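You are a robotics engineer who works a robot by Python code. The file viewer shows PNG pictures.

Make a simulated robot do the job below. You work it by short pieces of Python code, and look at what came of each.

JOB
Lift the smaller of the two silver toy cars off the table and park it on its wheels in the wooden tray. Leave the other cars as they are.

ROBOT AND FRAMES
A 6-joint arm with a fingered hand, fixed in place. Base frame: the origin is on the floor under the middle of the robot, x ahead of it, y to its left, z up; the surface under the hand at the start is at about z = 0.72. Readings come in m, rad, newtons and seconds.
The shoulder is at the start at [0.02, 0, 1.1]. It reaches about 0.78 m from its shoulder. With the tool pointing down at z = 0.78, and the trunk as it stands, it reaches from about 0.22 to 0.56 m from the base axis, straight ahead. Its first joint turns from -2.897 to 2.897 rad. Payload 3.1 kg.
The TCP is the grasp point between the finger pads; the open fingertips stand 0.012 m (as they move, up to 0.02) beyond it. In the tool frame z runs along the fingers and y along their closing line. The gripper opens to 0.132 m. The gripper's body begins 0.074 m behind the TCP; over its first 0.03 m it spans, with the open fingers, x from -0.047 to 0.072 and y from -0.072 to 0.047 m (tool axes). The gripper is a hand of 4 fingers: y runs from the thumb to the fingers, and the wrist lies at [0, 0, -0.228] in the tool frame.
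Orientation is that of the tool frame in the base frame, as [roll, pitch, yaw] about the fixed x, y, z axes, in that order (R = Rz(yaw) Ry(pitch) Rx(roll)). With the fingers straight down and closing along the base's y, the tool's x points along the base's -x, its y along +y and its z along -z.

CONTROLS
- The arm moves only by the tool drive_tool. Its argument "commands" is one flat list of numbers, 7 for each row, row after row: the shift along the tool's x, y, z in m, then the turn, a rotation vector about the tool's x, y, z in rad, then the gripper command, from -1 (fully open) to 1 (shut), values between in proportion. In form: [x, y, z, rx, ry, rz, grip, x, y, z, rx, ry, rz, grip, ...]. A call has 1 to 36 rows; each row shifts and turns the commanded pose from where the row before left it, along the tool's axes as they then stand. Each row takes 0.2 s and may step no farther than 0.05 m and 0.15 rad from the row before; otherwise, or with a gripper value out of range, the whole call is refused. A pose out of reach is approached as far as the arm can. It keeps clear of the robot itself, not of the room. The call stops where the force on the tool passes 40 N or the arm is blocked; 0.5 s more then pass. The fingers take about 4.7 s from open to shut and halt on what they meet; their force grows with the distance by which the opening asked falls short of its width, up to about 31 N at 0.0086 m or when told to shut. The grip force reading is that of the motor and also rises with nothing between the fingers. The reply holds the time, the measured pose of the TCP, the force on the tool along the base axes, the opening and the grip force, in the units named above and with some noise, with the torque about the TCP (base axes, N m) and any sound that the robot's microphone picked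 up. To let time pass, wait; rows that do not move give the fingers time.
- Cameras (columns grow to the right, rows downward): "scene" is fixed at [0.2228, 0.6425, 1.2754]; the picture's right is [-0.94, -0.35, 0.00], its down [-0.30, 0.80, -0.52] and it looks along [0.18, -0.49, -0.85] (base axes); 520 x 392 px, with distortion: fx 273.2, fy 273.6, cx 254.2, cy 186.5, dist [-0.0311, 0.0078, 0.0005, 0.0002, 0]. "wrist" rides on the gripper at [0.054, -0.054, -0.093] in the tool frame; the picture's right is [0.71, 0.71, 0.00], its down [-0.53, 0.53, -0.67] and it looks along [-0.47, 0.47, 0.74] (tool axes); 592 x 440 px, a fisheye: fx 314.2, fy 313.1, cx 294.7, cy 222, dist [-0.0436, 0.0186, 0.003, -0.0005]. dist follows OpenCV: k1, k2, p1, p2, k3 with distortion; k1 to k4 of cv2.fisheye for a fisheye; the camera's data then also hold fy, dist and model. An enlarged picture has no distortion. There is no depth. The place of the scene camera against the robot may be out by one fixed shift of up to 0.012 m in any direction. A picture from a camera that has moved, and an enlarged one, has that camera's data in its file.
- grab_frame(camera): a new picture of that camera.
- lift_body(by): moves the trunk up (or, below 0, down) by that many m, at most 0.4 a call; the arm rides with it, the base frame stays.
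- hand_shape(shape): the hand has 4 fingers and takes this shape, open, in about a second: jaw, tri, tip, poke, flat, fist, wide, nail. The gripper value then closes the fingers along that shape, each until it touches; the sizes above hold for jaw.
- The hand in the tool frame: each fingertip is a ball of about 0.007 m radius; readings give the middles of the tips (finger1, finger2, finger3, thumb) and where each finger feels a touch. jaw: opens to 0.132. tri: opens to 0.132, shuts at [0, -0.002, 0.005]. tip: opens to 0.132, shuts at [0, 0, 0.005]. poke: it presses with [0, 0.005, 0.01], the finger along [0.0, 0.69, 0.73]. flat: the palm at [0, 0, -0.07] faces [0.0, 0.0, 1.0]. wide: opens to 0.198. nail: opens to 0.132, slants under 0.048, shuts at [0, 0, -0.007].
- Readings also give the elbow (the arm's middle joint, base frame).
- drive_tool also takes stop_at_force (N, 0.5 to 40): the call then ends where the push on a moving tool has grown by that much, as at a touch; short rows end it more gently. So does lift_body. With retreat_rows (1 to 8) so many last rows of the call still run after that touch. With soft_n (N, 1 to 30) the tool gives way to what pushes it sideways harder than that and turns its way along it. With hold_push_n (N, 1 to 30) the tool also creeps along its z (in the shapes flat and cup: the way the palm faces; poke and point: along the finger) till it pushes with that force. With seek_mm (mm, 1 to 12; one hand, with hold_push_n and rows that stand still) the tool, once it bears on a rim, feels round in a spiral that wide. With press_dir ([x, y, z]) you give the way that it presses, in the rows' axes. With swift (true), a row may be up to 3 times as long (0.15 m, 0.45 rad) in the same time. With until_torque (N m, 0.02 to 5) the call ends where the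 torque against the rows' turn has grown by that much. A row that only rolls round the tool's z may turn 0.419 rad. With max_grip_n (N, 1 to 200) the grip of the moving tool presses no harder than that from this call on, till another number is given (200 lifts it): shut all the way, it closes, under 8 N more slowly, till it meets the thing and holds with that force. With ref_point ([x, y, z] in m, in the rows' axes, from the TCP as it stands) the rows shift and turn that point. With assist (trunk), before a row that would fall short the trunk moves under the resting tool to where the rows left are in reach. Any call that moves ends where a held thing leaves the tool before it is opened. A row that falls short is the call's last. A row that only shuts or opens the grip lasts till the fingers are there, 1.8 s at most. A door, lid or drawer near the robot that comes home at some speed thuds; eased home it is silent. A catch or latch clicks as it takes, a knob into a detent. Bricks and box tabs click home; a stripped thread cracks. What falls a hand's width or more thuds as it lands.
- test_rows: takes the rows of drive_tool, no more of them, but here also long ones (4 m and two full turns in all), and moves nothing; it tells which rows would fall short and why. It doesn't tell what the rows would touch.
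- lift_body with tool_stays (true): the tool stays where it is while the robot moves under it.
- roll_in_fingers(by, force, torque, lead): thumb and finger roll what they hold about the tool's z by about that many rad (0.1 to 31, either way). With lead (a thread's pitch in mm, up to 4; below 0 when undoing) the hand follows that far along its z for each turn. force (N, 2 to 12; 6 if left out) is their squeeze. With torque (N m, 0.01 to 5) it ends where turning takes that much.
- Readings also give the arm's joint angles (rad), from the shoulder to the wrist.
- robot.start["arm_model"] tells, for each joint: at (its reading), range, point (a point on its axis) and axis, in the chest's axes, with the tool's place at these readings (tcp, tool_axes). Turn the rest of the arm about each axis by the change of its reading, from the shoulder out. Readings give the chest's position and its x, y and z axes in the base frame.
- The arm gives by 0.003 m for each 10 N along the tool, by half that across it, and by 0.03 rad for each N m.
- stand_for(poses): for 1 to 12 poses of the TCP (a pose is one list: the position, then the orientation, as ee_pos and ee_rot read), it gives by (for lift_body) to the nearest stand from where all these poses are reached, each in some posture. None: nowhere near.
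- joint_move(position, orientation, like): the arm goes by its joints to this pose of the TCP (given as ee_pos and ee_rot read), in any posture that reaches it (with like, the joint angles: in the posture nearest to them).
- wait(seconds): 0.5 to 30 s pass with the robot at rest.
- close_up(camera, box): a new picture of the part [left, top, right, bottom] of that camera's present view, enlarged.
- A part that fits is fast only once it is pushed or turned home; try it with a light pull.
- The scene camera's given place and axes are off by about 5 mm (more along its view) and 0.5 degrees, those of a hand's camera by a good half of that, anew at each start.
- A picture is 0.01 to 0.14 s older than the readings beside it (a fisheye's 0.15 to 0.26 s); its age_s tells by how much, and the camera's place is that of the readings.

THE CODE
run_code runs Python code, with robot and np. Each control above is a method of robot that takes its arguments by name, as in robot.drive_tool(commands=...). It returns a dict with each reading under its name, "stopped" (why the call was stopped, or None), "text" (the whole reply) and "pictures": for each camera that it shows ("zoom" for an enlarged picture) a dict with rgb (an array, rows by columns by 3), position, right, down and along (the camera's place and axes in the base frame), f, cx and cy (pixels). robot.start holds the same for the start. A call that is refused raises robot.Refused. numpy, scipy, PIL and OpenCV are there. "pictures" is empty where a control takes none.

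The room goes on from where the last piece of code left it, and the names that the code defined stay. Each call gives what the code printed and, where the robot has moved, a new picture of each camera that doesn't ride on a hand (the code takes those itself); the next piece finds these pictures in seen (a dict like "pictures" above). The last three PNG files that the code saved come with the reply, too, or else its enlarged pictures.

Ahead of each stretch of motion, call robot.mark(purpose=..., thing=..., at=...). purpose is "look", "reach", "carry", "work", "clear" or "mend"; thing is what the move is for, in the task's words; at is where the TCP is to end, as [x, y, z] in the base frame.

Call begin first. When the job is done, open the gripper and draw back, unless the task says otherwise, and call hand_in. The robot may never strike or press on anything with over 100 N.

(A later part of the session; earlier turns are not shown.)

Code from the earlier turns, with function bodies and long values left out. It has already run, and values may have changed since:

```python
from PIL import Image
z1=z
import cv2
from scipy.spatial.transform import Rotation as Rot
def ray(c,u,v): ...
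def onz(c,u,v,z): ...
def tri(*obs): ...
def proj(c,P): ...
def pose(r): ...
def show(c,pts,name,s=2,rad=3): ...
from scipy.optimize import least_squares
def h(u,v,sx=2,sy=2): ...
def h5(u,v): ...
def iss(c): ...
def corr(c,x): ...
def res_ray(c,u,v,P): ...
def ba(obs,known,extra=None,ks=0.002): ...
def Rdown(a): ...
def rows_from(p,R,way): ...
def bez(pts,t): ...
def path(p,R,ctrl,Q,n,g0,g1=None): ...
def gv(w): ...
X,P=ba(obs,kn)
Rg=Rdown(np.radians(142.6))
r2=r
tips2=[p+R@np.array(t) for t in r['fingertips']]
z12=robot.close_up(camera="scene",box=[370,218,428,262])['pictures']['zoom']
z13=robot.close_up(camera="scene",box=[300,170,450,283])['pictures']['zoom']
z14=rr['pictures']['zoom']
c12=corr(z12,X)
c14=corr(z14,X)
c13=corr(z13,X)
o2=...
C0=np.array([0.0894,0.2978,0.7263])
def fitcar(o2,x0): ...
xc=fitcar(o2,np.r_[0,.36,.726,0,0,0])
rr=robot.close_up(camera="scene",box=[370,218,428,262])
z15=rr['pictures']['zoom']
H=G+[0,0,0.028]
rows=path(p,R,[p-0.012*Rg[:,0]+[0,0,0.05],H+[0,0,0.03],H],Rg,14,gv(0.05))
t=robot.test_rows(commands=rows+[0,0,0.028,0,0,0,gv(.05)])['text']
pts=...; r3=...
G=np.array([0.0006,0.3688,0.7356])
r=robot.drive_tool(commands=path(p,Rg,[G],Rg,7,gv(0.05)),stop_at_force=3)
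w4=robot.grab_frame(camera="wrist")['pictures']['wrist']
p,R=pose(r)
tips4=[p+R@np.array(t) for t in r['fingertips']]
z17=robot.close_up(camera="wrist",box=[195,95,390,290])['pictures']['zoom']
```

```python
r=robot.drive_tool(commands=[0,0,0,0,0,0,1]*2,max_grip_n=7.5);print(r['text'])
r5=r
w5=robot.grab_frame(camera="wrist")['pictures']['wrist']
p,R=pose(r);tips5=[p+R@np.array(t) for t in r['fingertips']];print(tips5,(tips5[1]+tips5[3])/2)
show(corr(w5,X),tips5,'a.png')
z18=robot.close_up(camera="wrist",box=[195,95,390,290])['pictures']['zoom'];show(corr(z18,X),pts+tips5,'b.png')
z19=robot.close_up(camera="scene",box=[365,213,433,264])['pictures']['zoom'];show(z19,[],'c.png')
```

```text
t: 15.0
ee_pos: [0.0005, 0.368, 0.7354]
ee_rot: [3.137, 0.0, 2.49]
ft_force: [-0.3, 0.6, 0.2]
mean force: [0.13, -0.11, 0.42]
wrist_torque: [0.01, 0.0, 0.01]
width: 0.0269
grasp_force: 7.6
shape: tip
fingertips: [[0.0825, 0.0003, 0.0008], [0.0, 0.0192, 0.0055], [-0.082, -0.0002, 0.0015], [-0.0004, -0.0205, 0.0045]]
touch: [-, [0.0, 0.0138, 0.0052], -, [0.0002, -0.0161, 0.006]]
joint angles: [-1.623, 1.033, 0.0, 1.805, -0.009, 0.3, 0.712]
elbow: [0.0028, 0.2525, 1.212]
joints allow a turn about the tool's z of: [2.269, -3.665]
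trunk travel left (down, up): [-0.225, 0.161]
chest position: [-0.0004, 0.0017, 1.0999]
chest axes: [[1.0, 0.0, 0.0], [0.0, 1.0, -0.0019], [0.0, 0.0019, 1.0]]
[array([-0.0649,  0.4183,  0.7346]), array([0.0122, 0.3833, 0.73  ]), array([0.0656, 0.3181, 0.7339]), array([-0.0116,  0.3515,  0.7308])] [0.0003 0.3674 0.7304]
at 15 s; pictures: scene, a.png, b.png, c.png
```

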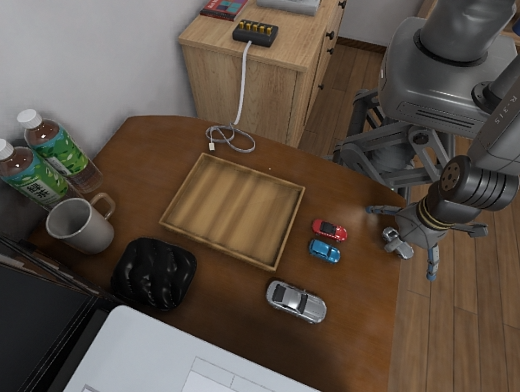

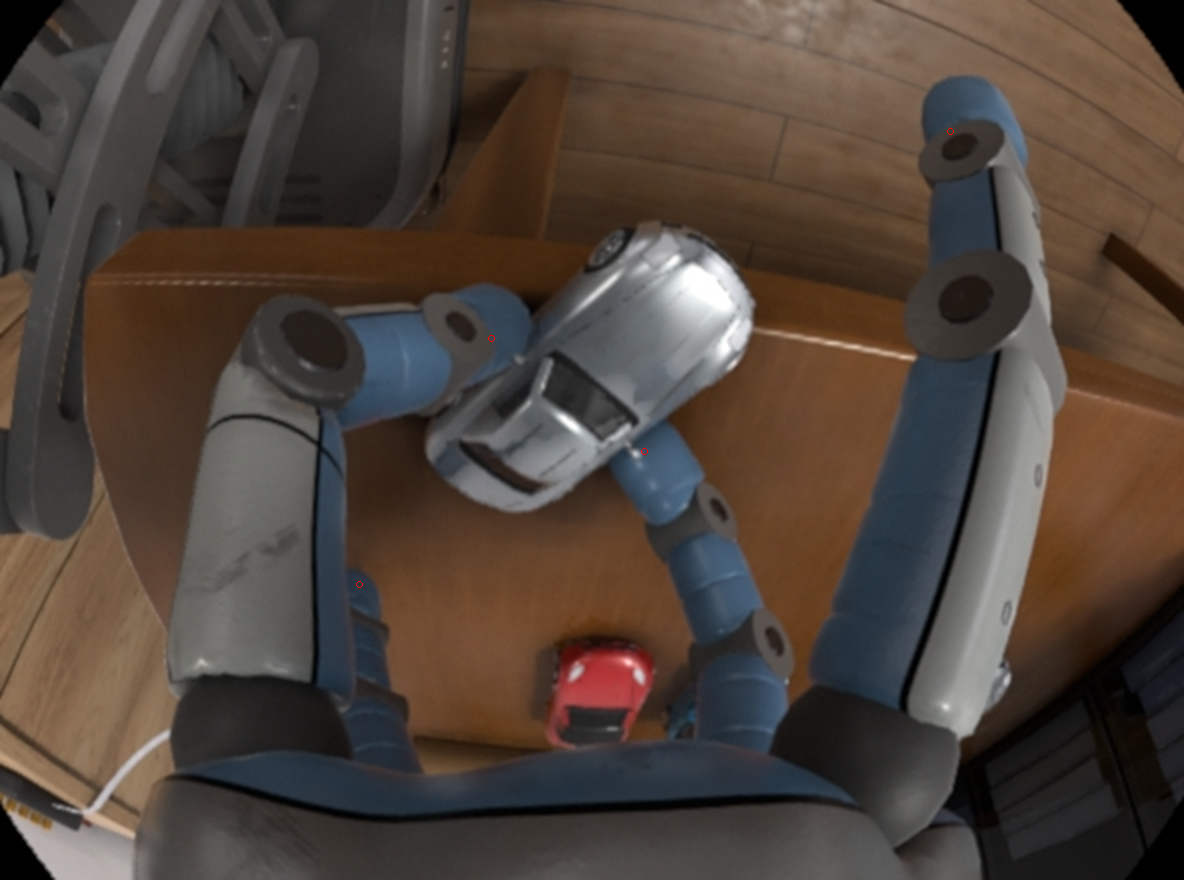

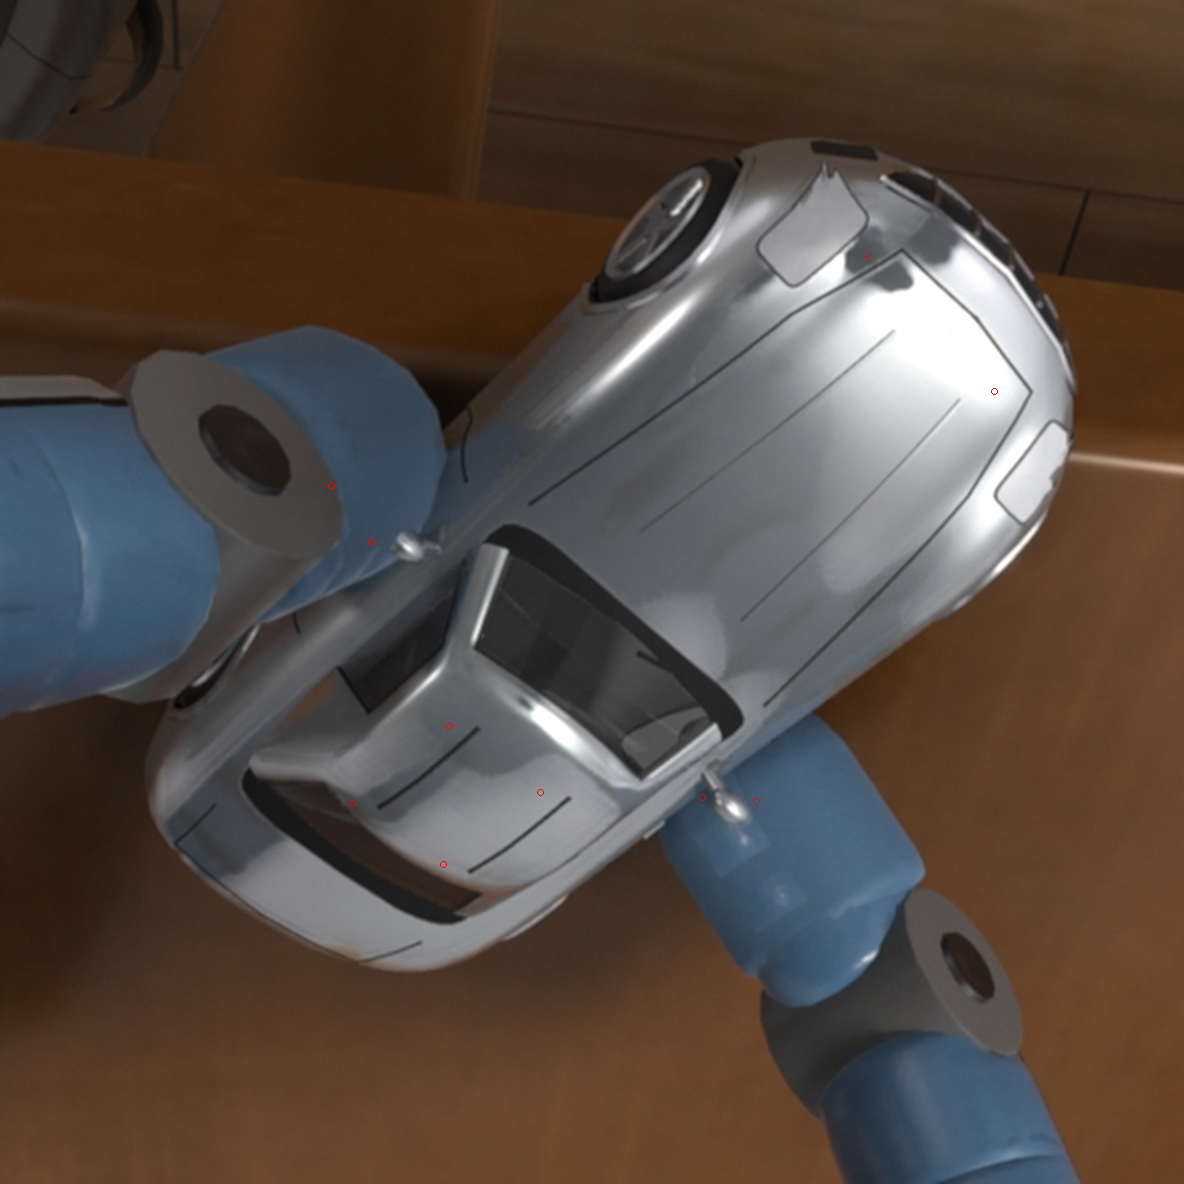

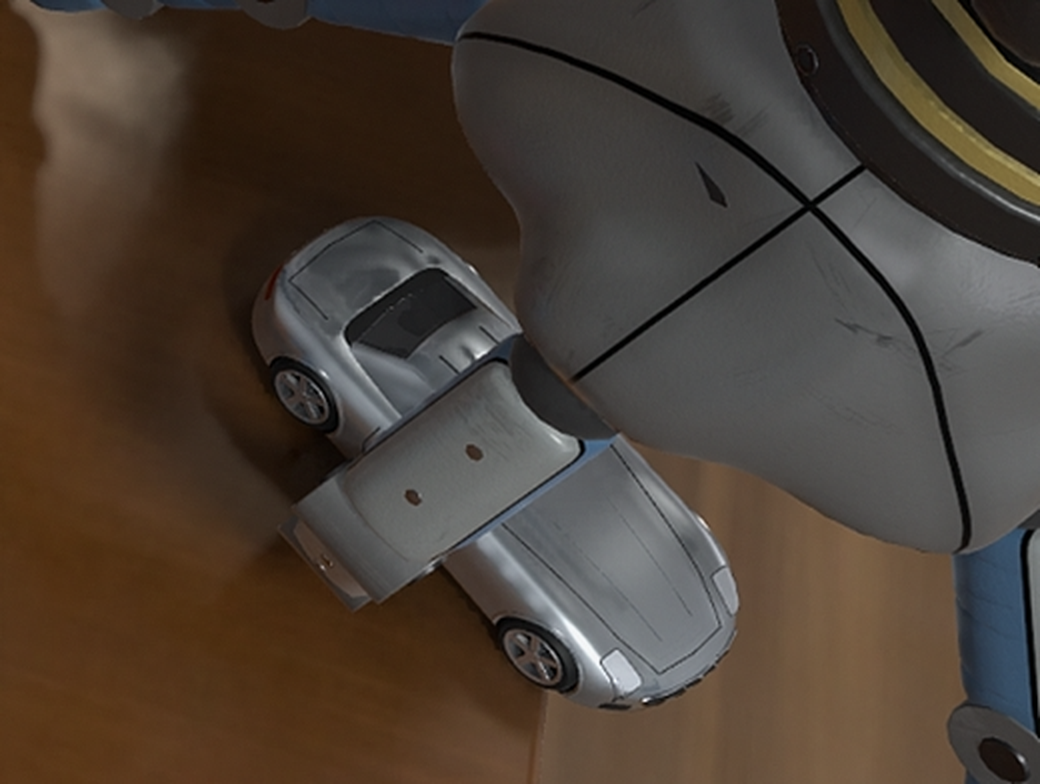

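```python
T=np.array([0.332,0.405,0.765])
p,R=pose(r5)
rows=path(p,Rg,[p+[0.008,0,0.11],T+[-0.02,0,0.085],T],Rg,22,1)
t=robot.test_rows(commands=rows+[0,0,0.028,0,0,0,1])['text'];print(t)
if 'every row is in reach' in t:
    robot.mark(purpose="carry",thing="the smaller silver toy car",at=[0.332,0.405,0.742])
    r=robot.drive_tool(commands=rows);print(r['text'])
    r6=r
    w6=robot.grab_frame(camera="wrist")['pictures']['wrist'];show(w6,[],'a.png')
    z20=robot.close_up(camera="wrist",box=[195,95,390,290])['pictures']['zoom'];show(z20,[],'b.png')
    z21=robot.close_up(camera="scene",box=[150,140,320,280])['pictures']['zoom'];show(z21,[],'c.png')
```

```text
every row is in reach
fingertips at the last pose, as now bent (base frame): [[0.268, 0.455, 0.736], [0.344, 0.42, 0.732], [0.398, 0.355, 0.736], [0.32, 0.388, 0.732]]
t: 20.3
ee_pos: [0.3325, 0.4054, 0.7634]
ee_rot: [3.137, 0.0, 2.49]
ft_force: [-0.5, 0.0, 0.6]
wrist_torque: [-0.02, 0.02, -0.02]
width: 0.0279
grasp_force: 7.3
shape: tip
fingertips: [[0.0769, 0.0003, 0.0033], [0.0, 0.0192, 0.0055], [-0.0763, 0.0001, 0.0033], [-0.0004, -0.0205, 0.0045]]
touch: [-, [0.0007, 0.0135, 0.0052], -, [0.0, -0.016, 0.0053]]
joint angles: [-0.911, 1.333, 0.0, 0.894, 0.0, 0.909, -0.007]
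elbow: [0.1905, 0.2147, 1.1339]
joints allow a turn about the tool's z of: [2.967, -2.967]
trunk travel left (down, up): [-0.225, 0.161]
chest position: [0.0013, 0.0026, 1.0999]
chest axes: [[1.0, 0.0, -0.0011], [0.0, 1.0, -0.002], [0.0011, 0.002, 1.0]]
at 20 s; pictures: scene, a.png, b.png, c.png
```

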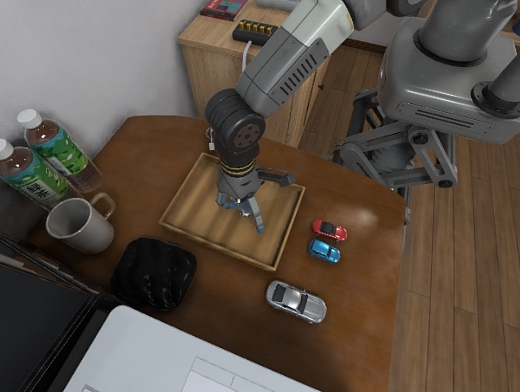

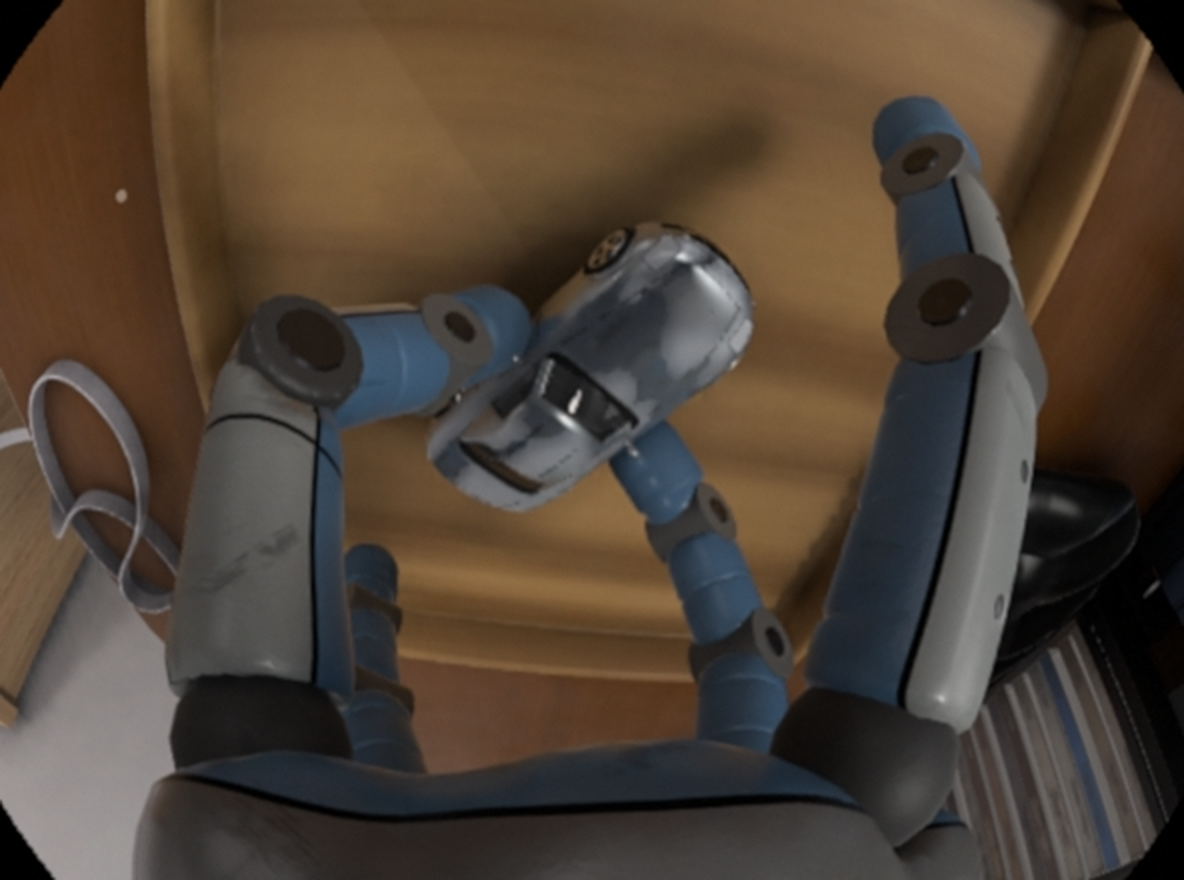

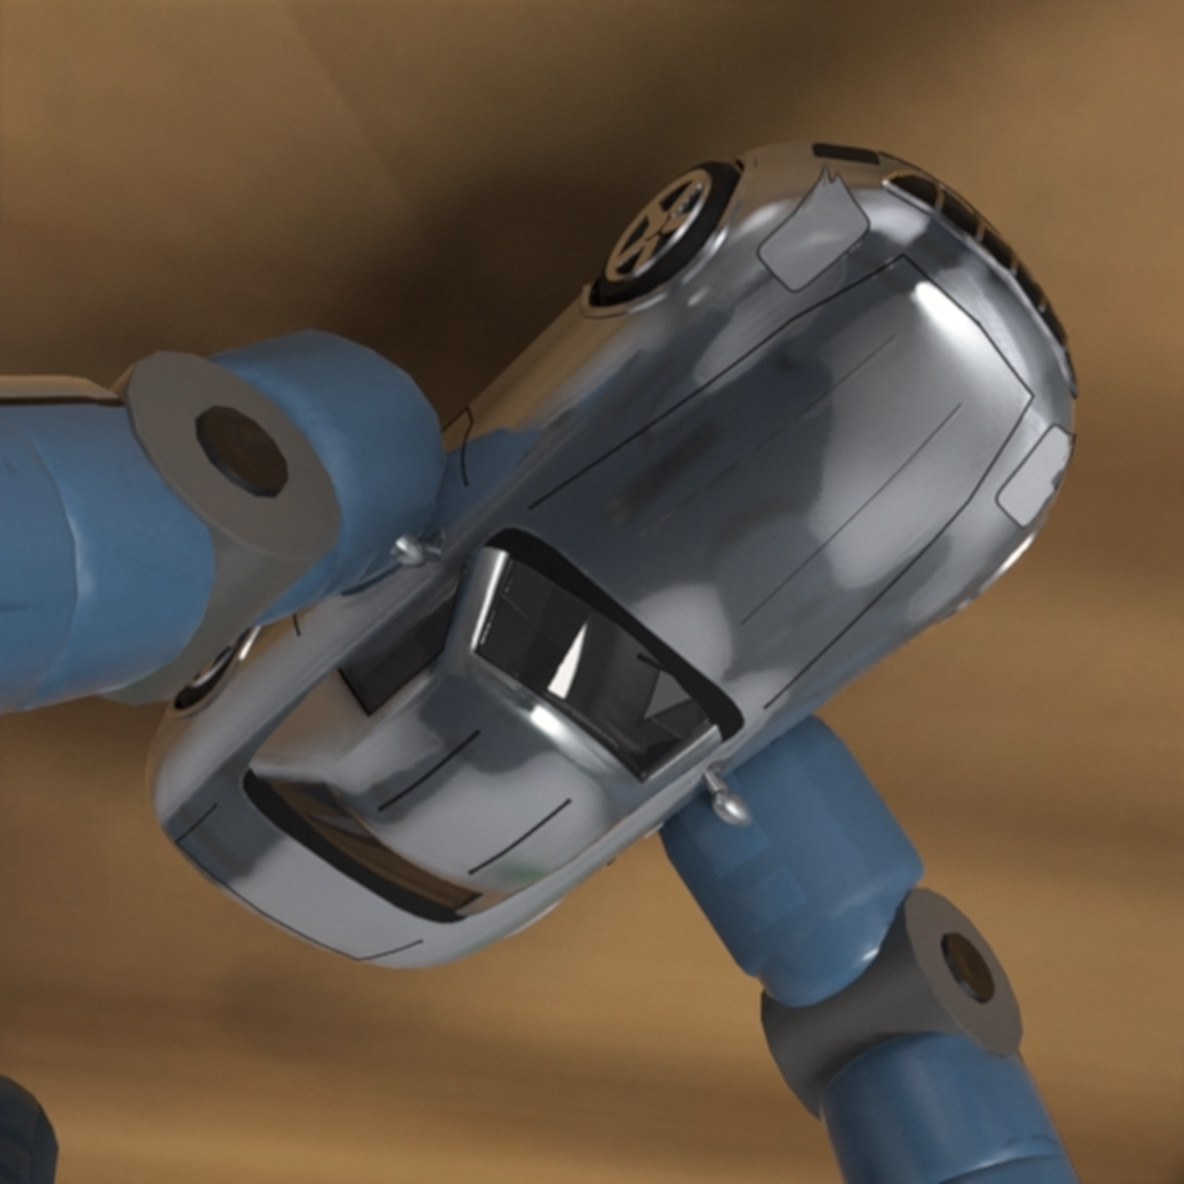

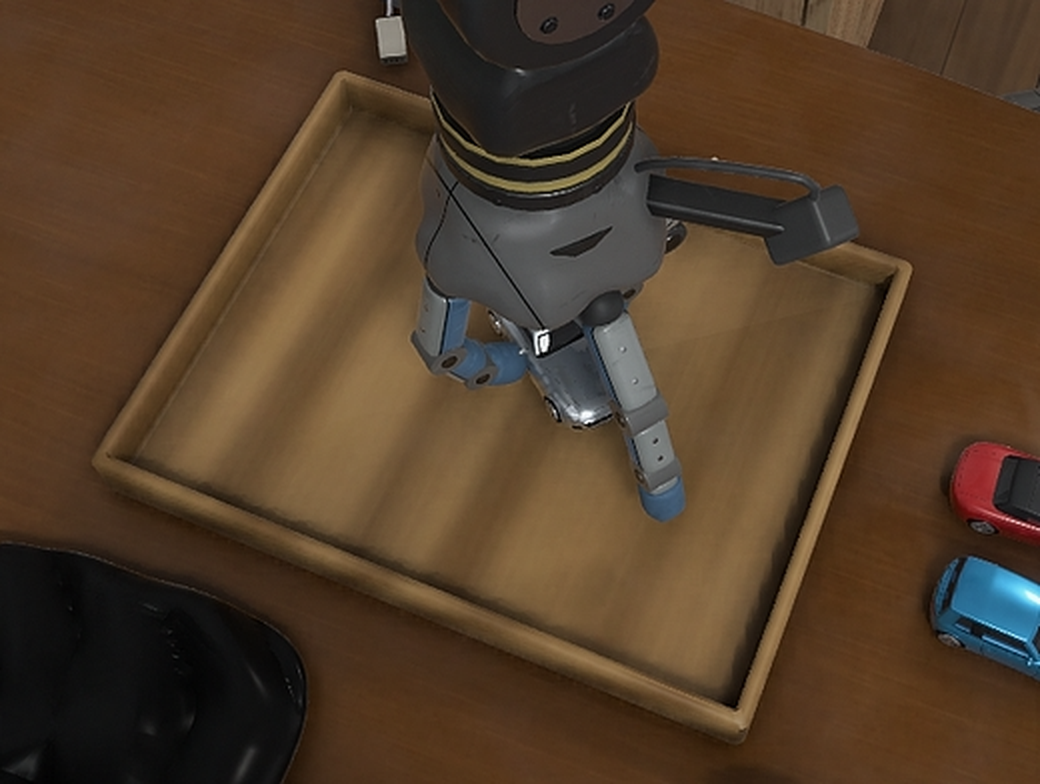

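```python
robot.mark(purpose="carry",thing="the smaller silver toy car",at=[0.3325,0.4054,0.740])
rows=[]
for d in [.004,.004,.004,.003,.002]+[.0015]*8: rows+=[0,0,d,0,0,0,1]
r=robot.drive_tool(commands=rows,stop_at_force=2.5);print(r['text'],r['stopped'])
r7=r
z22=robot.close_up(camera="wrist",box=[195,95,390,290])['pictures']['zoom'];show(z22,[],'b.png')
z23=robot.close_up(camera="scene",box=[205,180,285,240])['pictures']['zoom'];show(z23,[],'c.png')
```

```text
t: 23.4
ee_pos: [0.3346, 0.4058, 0.7404]
ee_rot: [3.139, 0.0, 2.49]
ft_force: [0.0, 0.6, 1.6]
wrist_torque: [-0.03, 0.01, 0.04]
width: 0.029
grasp_force: 7.6
shape: tip
fingertips: [[0.0769, 0.0003, 0.0033], [0.0, 0.0192, 0.0055], [-0.0763, 0.0001, 0.0033], [-0.0004, -0.0205, 0.0045]]
touch: [-, [0.0004, 0.0143, 0.0047], -, [0.0001, -0.016, 0.0052]]
joint angles: [-0.911, 1.415, 0.0, 0.819, 0.0, 0.902, -0.009]
elbow: [0.1892, 0.2219, 1.11]
joints allow a turn about the tool's z of: [2.967, -2.967]
trunk travel left (down, up): [-0.225, 0.161]
chest position: [0.0012, 0.0025, 1.0999]
chest axes: [[1.0, 0.0, -0.001], [0.0, 1.0, -0.0019], [0.001, 0.0019, 1.0]]
stopped in row 13: the force on the tool changed by as much as was asked; the commanded pose now lies on the row's line, as far along as the tool got stopped in row 13: the force on the tool changed by as much as was asked; the commanded pose now lies on the row's line, as far along as the tool got
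at 23 s; pictures: scene, b.png, c.png
```

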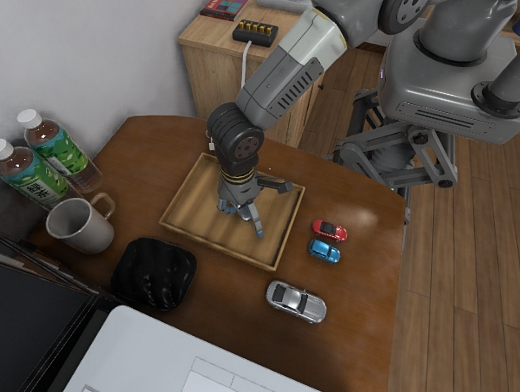

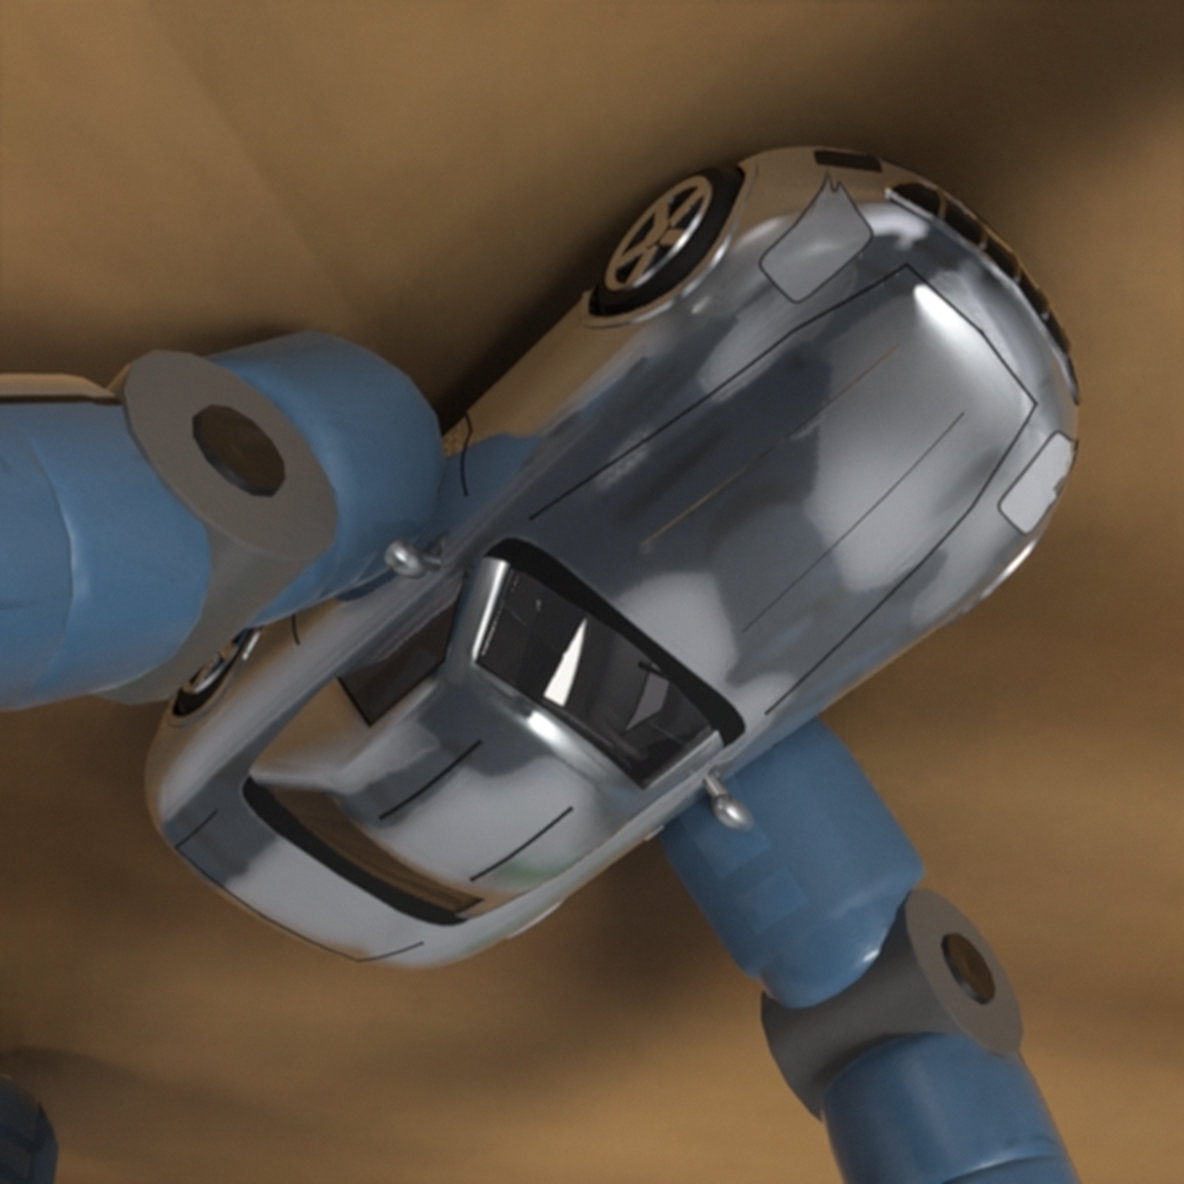

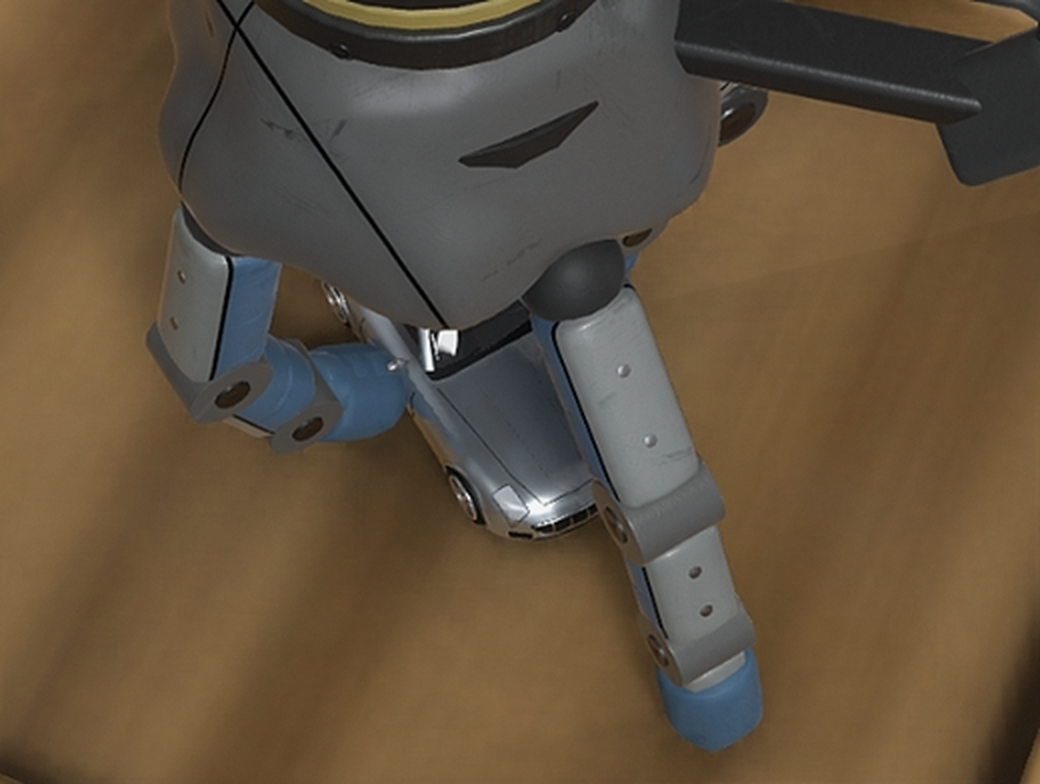

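```python
p,R=pose(r7)
E=np.array([0.30,0.365,0.89])
robot.mark(purpose="clear",thing="the smaller silver toy car",at=[float(v) for v in E])
r=robot.drive_tool(commands=[0,0,0,0,0,0,gv(0.055)]);print(r['text'])
if r['width']>0.045:
    r=robot.drive_tool(commands=path(p,Rg,[p+[0,0,0.06],p+[0,0,0.12],E],Rg,12,gv(0.055),-1));print(r['text'])
w8=robot.grab_frame(camera="wrist")['pictures']['wrist'];show(w8,[],'a.png')
z24=robot.close_up(camera="scene",box=[205,185,275,238])['pictures']['zoom'];show(z24,[],'b.png')
z25=robot.close_up(camera="scene",box=[250,160,410,340])['pictures']['zoom']
Image.fromarray(np.hstack([z1['rgb'],z25['rgb']])).save('c.png')
```

```text
t: 24.6
ee_pos: [0.3346, 0.4058, 0.7402]
ee_rot: [3.139, 0.0, 2.49]
ft_force: [0.8, -0.5, 0.0]
mean force: [-0.39, -0.34, 0.17]
wrist_torque: [0.04, -0.01, -0.01]
width: 0.0551
grasp_force: 0.0
shape: tip
fingertips: [[0.0939, -0.0002, -0.007], [-0.0001, 0.0336, 0.0053], [-0.0939, 0.0006, -0.0077], [0.0, -0.0348, 0.0048]]
joint angles: [-0.911, 1.415, 0.0, 0.82, 0.0, 0.902, -0.009]
elbow: [0.1892, 0.2219, 1.11]
joints allow a turn about the tool's z of: [2.967, -2.967]
trunk travel left (down, up): [-0.225, 0.161]
chest position: [0.0012, 0.0026, 1.0999]
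chest axes: [[1.0, 0.0, -0.001], [0.0, 1.0, -0.002], [0.001, 0.002, 1.0]]
t: 27.3
ee_pos: [0.2981, 0.3637, 0.8907]
ee_rot: [3.137, 0.0, 2.49]
ft_force: [0.2, 0.0, -0.4]
wrist_torque: [0.01, -0.01, 0.01]
width: 0.1311
grasp_force: 0.1
shape: tip
fingertips: [[0.096, 0.0003, -0.0083], [0.0007, 0.0733, 0.0056], [-0.0952, -0.0001, -0.0074], [-0.0003, -0.0718, 0.0051]]
joint angles: [-0.918, 0.817, 0.0, 1.431, 0.0, 0.887, 0.0]
elbow: [0.1542, 0.1761, 1.2646]
joints allow a turn about the tool's z of: [2.967, -2.967]
trunk travel left (down, up): [-0.225, 0.161]
chest position: [0.001, 0.0023, 1.0999]
chest axes: [[1.0, 0.0, -0.0009], [0.0, 1.0, -0.0017], [0.0009, 0.0017, 1.0]]
at 27 s; pictures: scene, a.png, b.png, c.png
```

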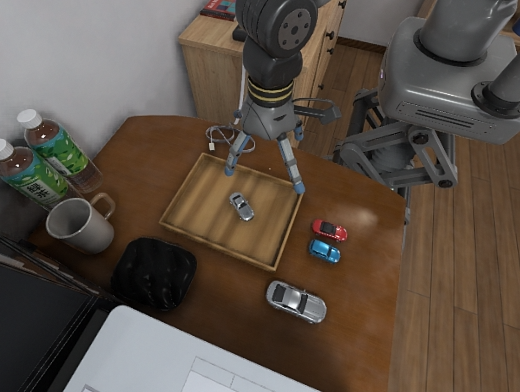

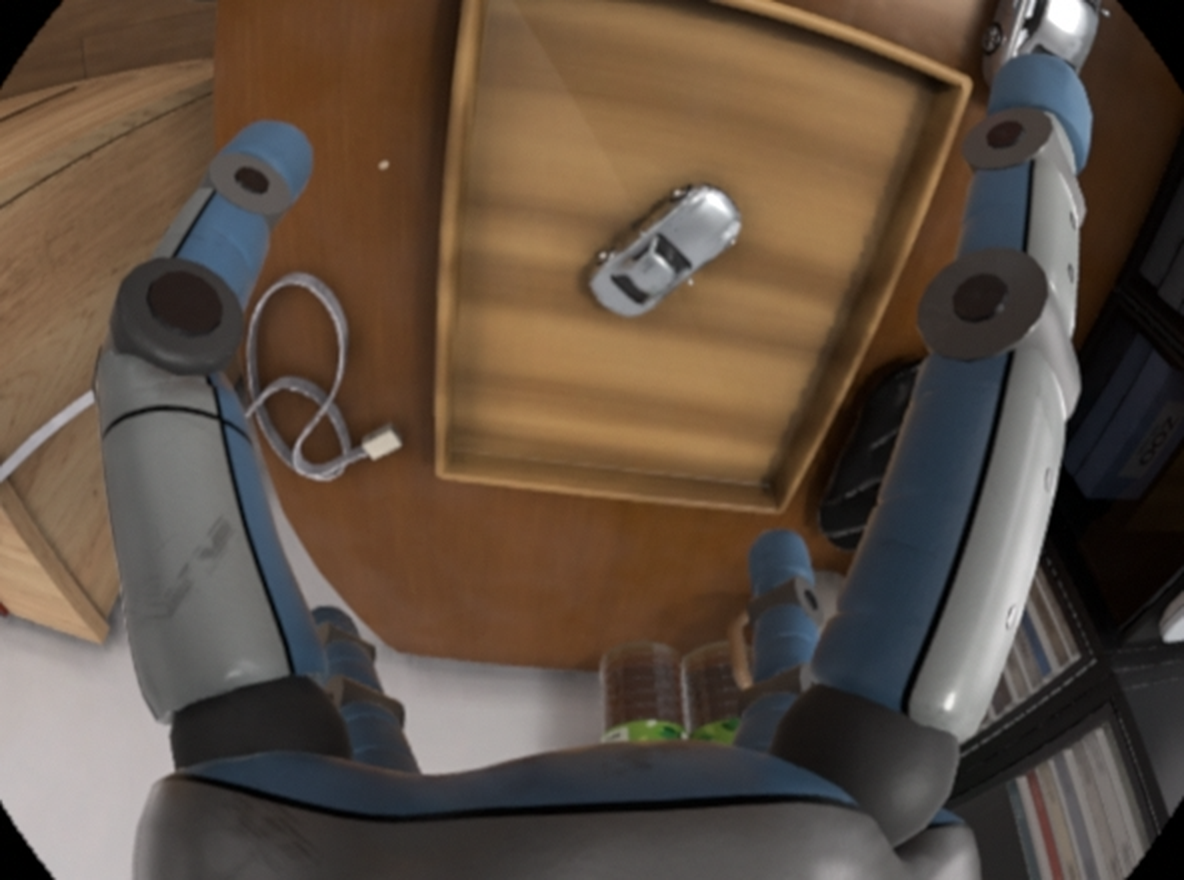

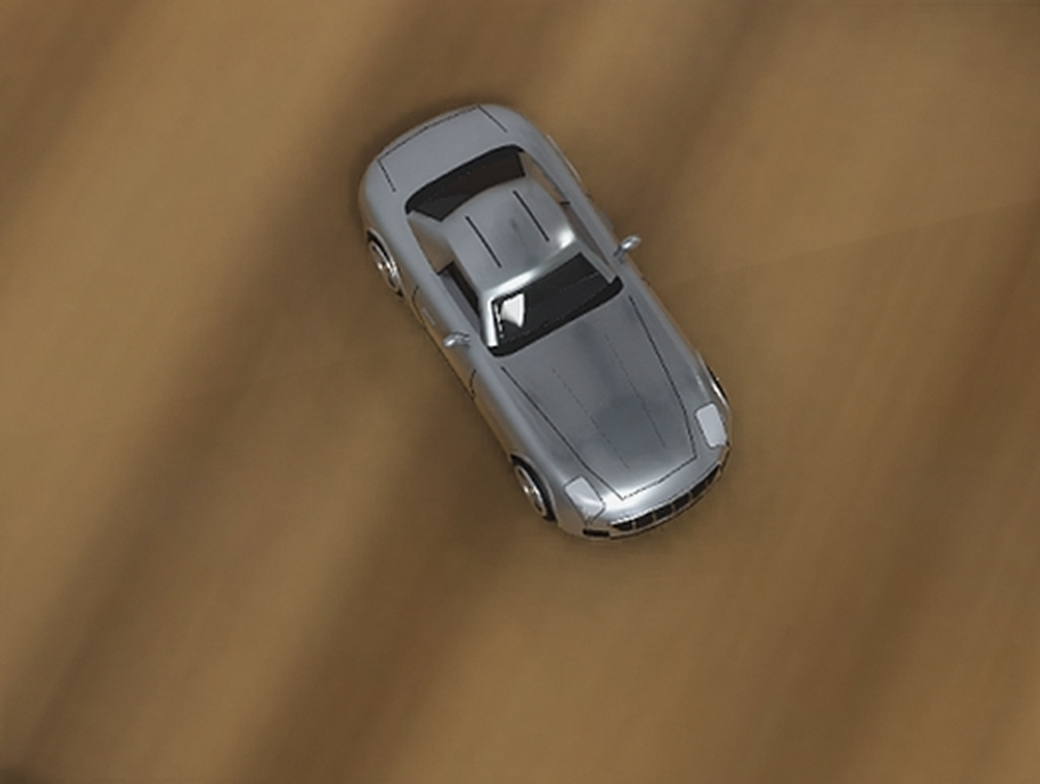

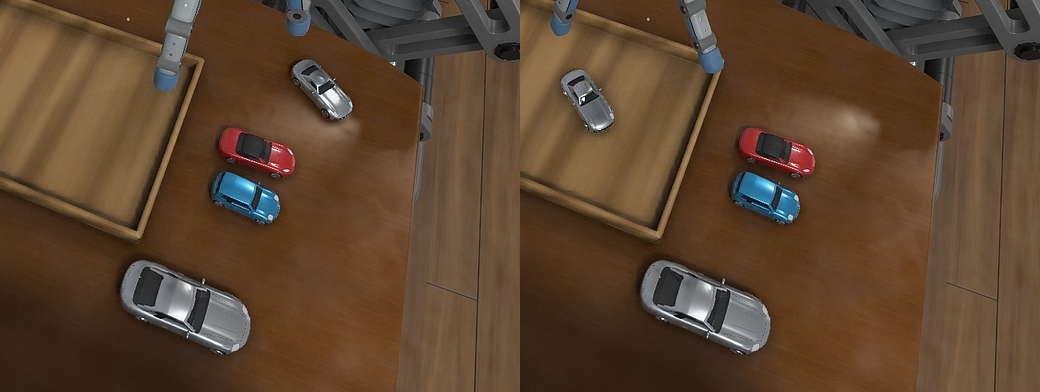

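Request:
hand_in()

```text
Handed in.
```

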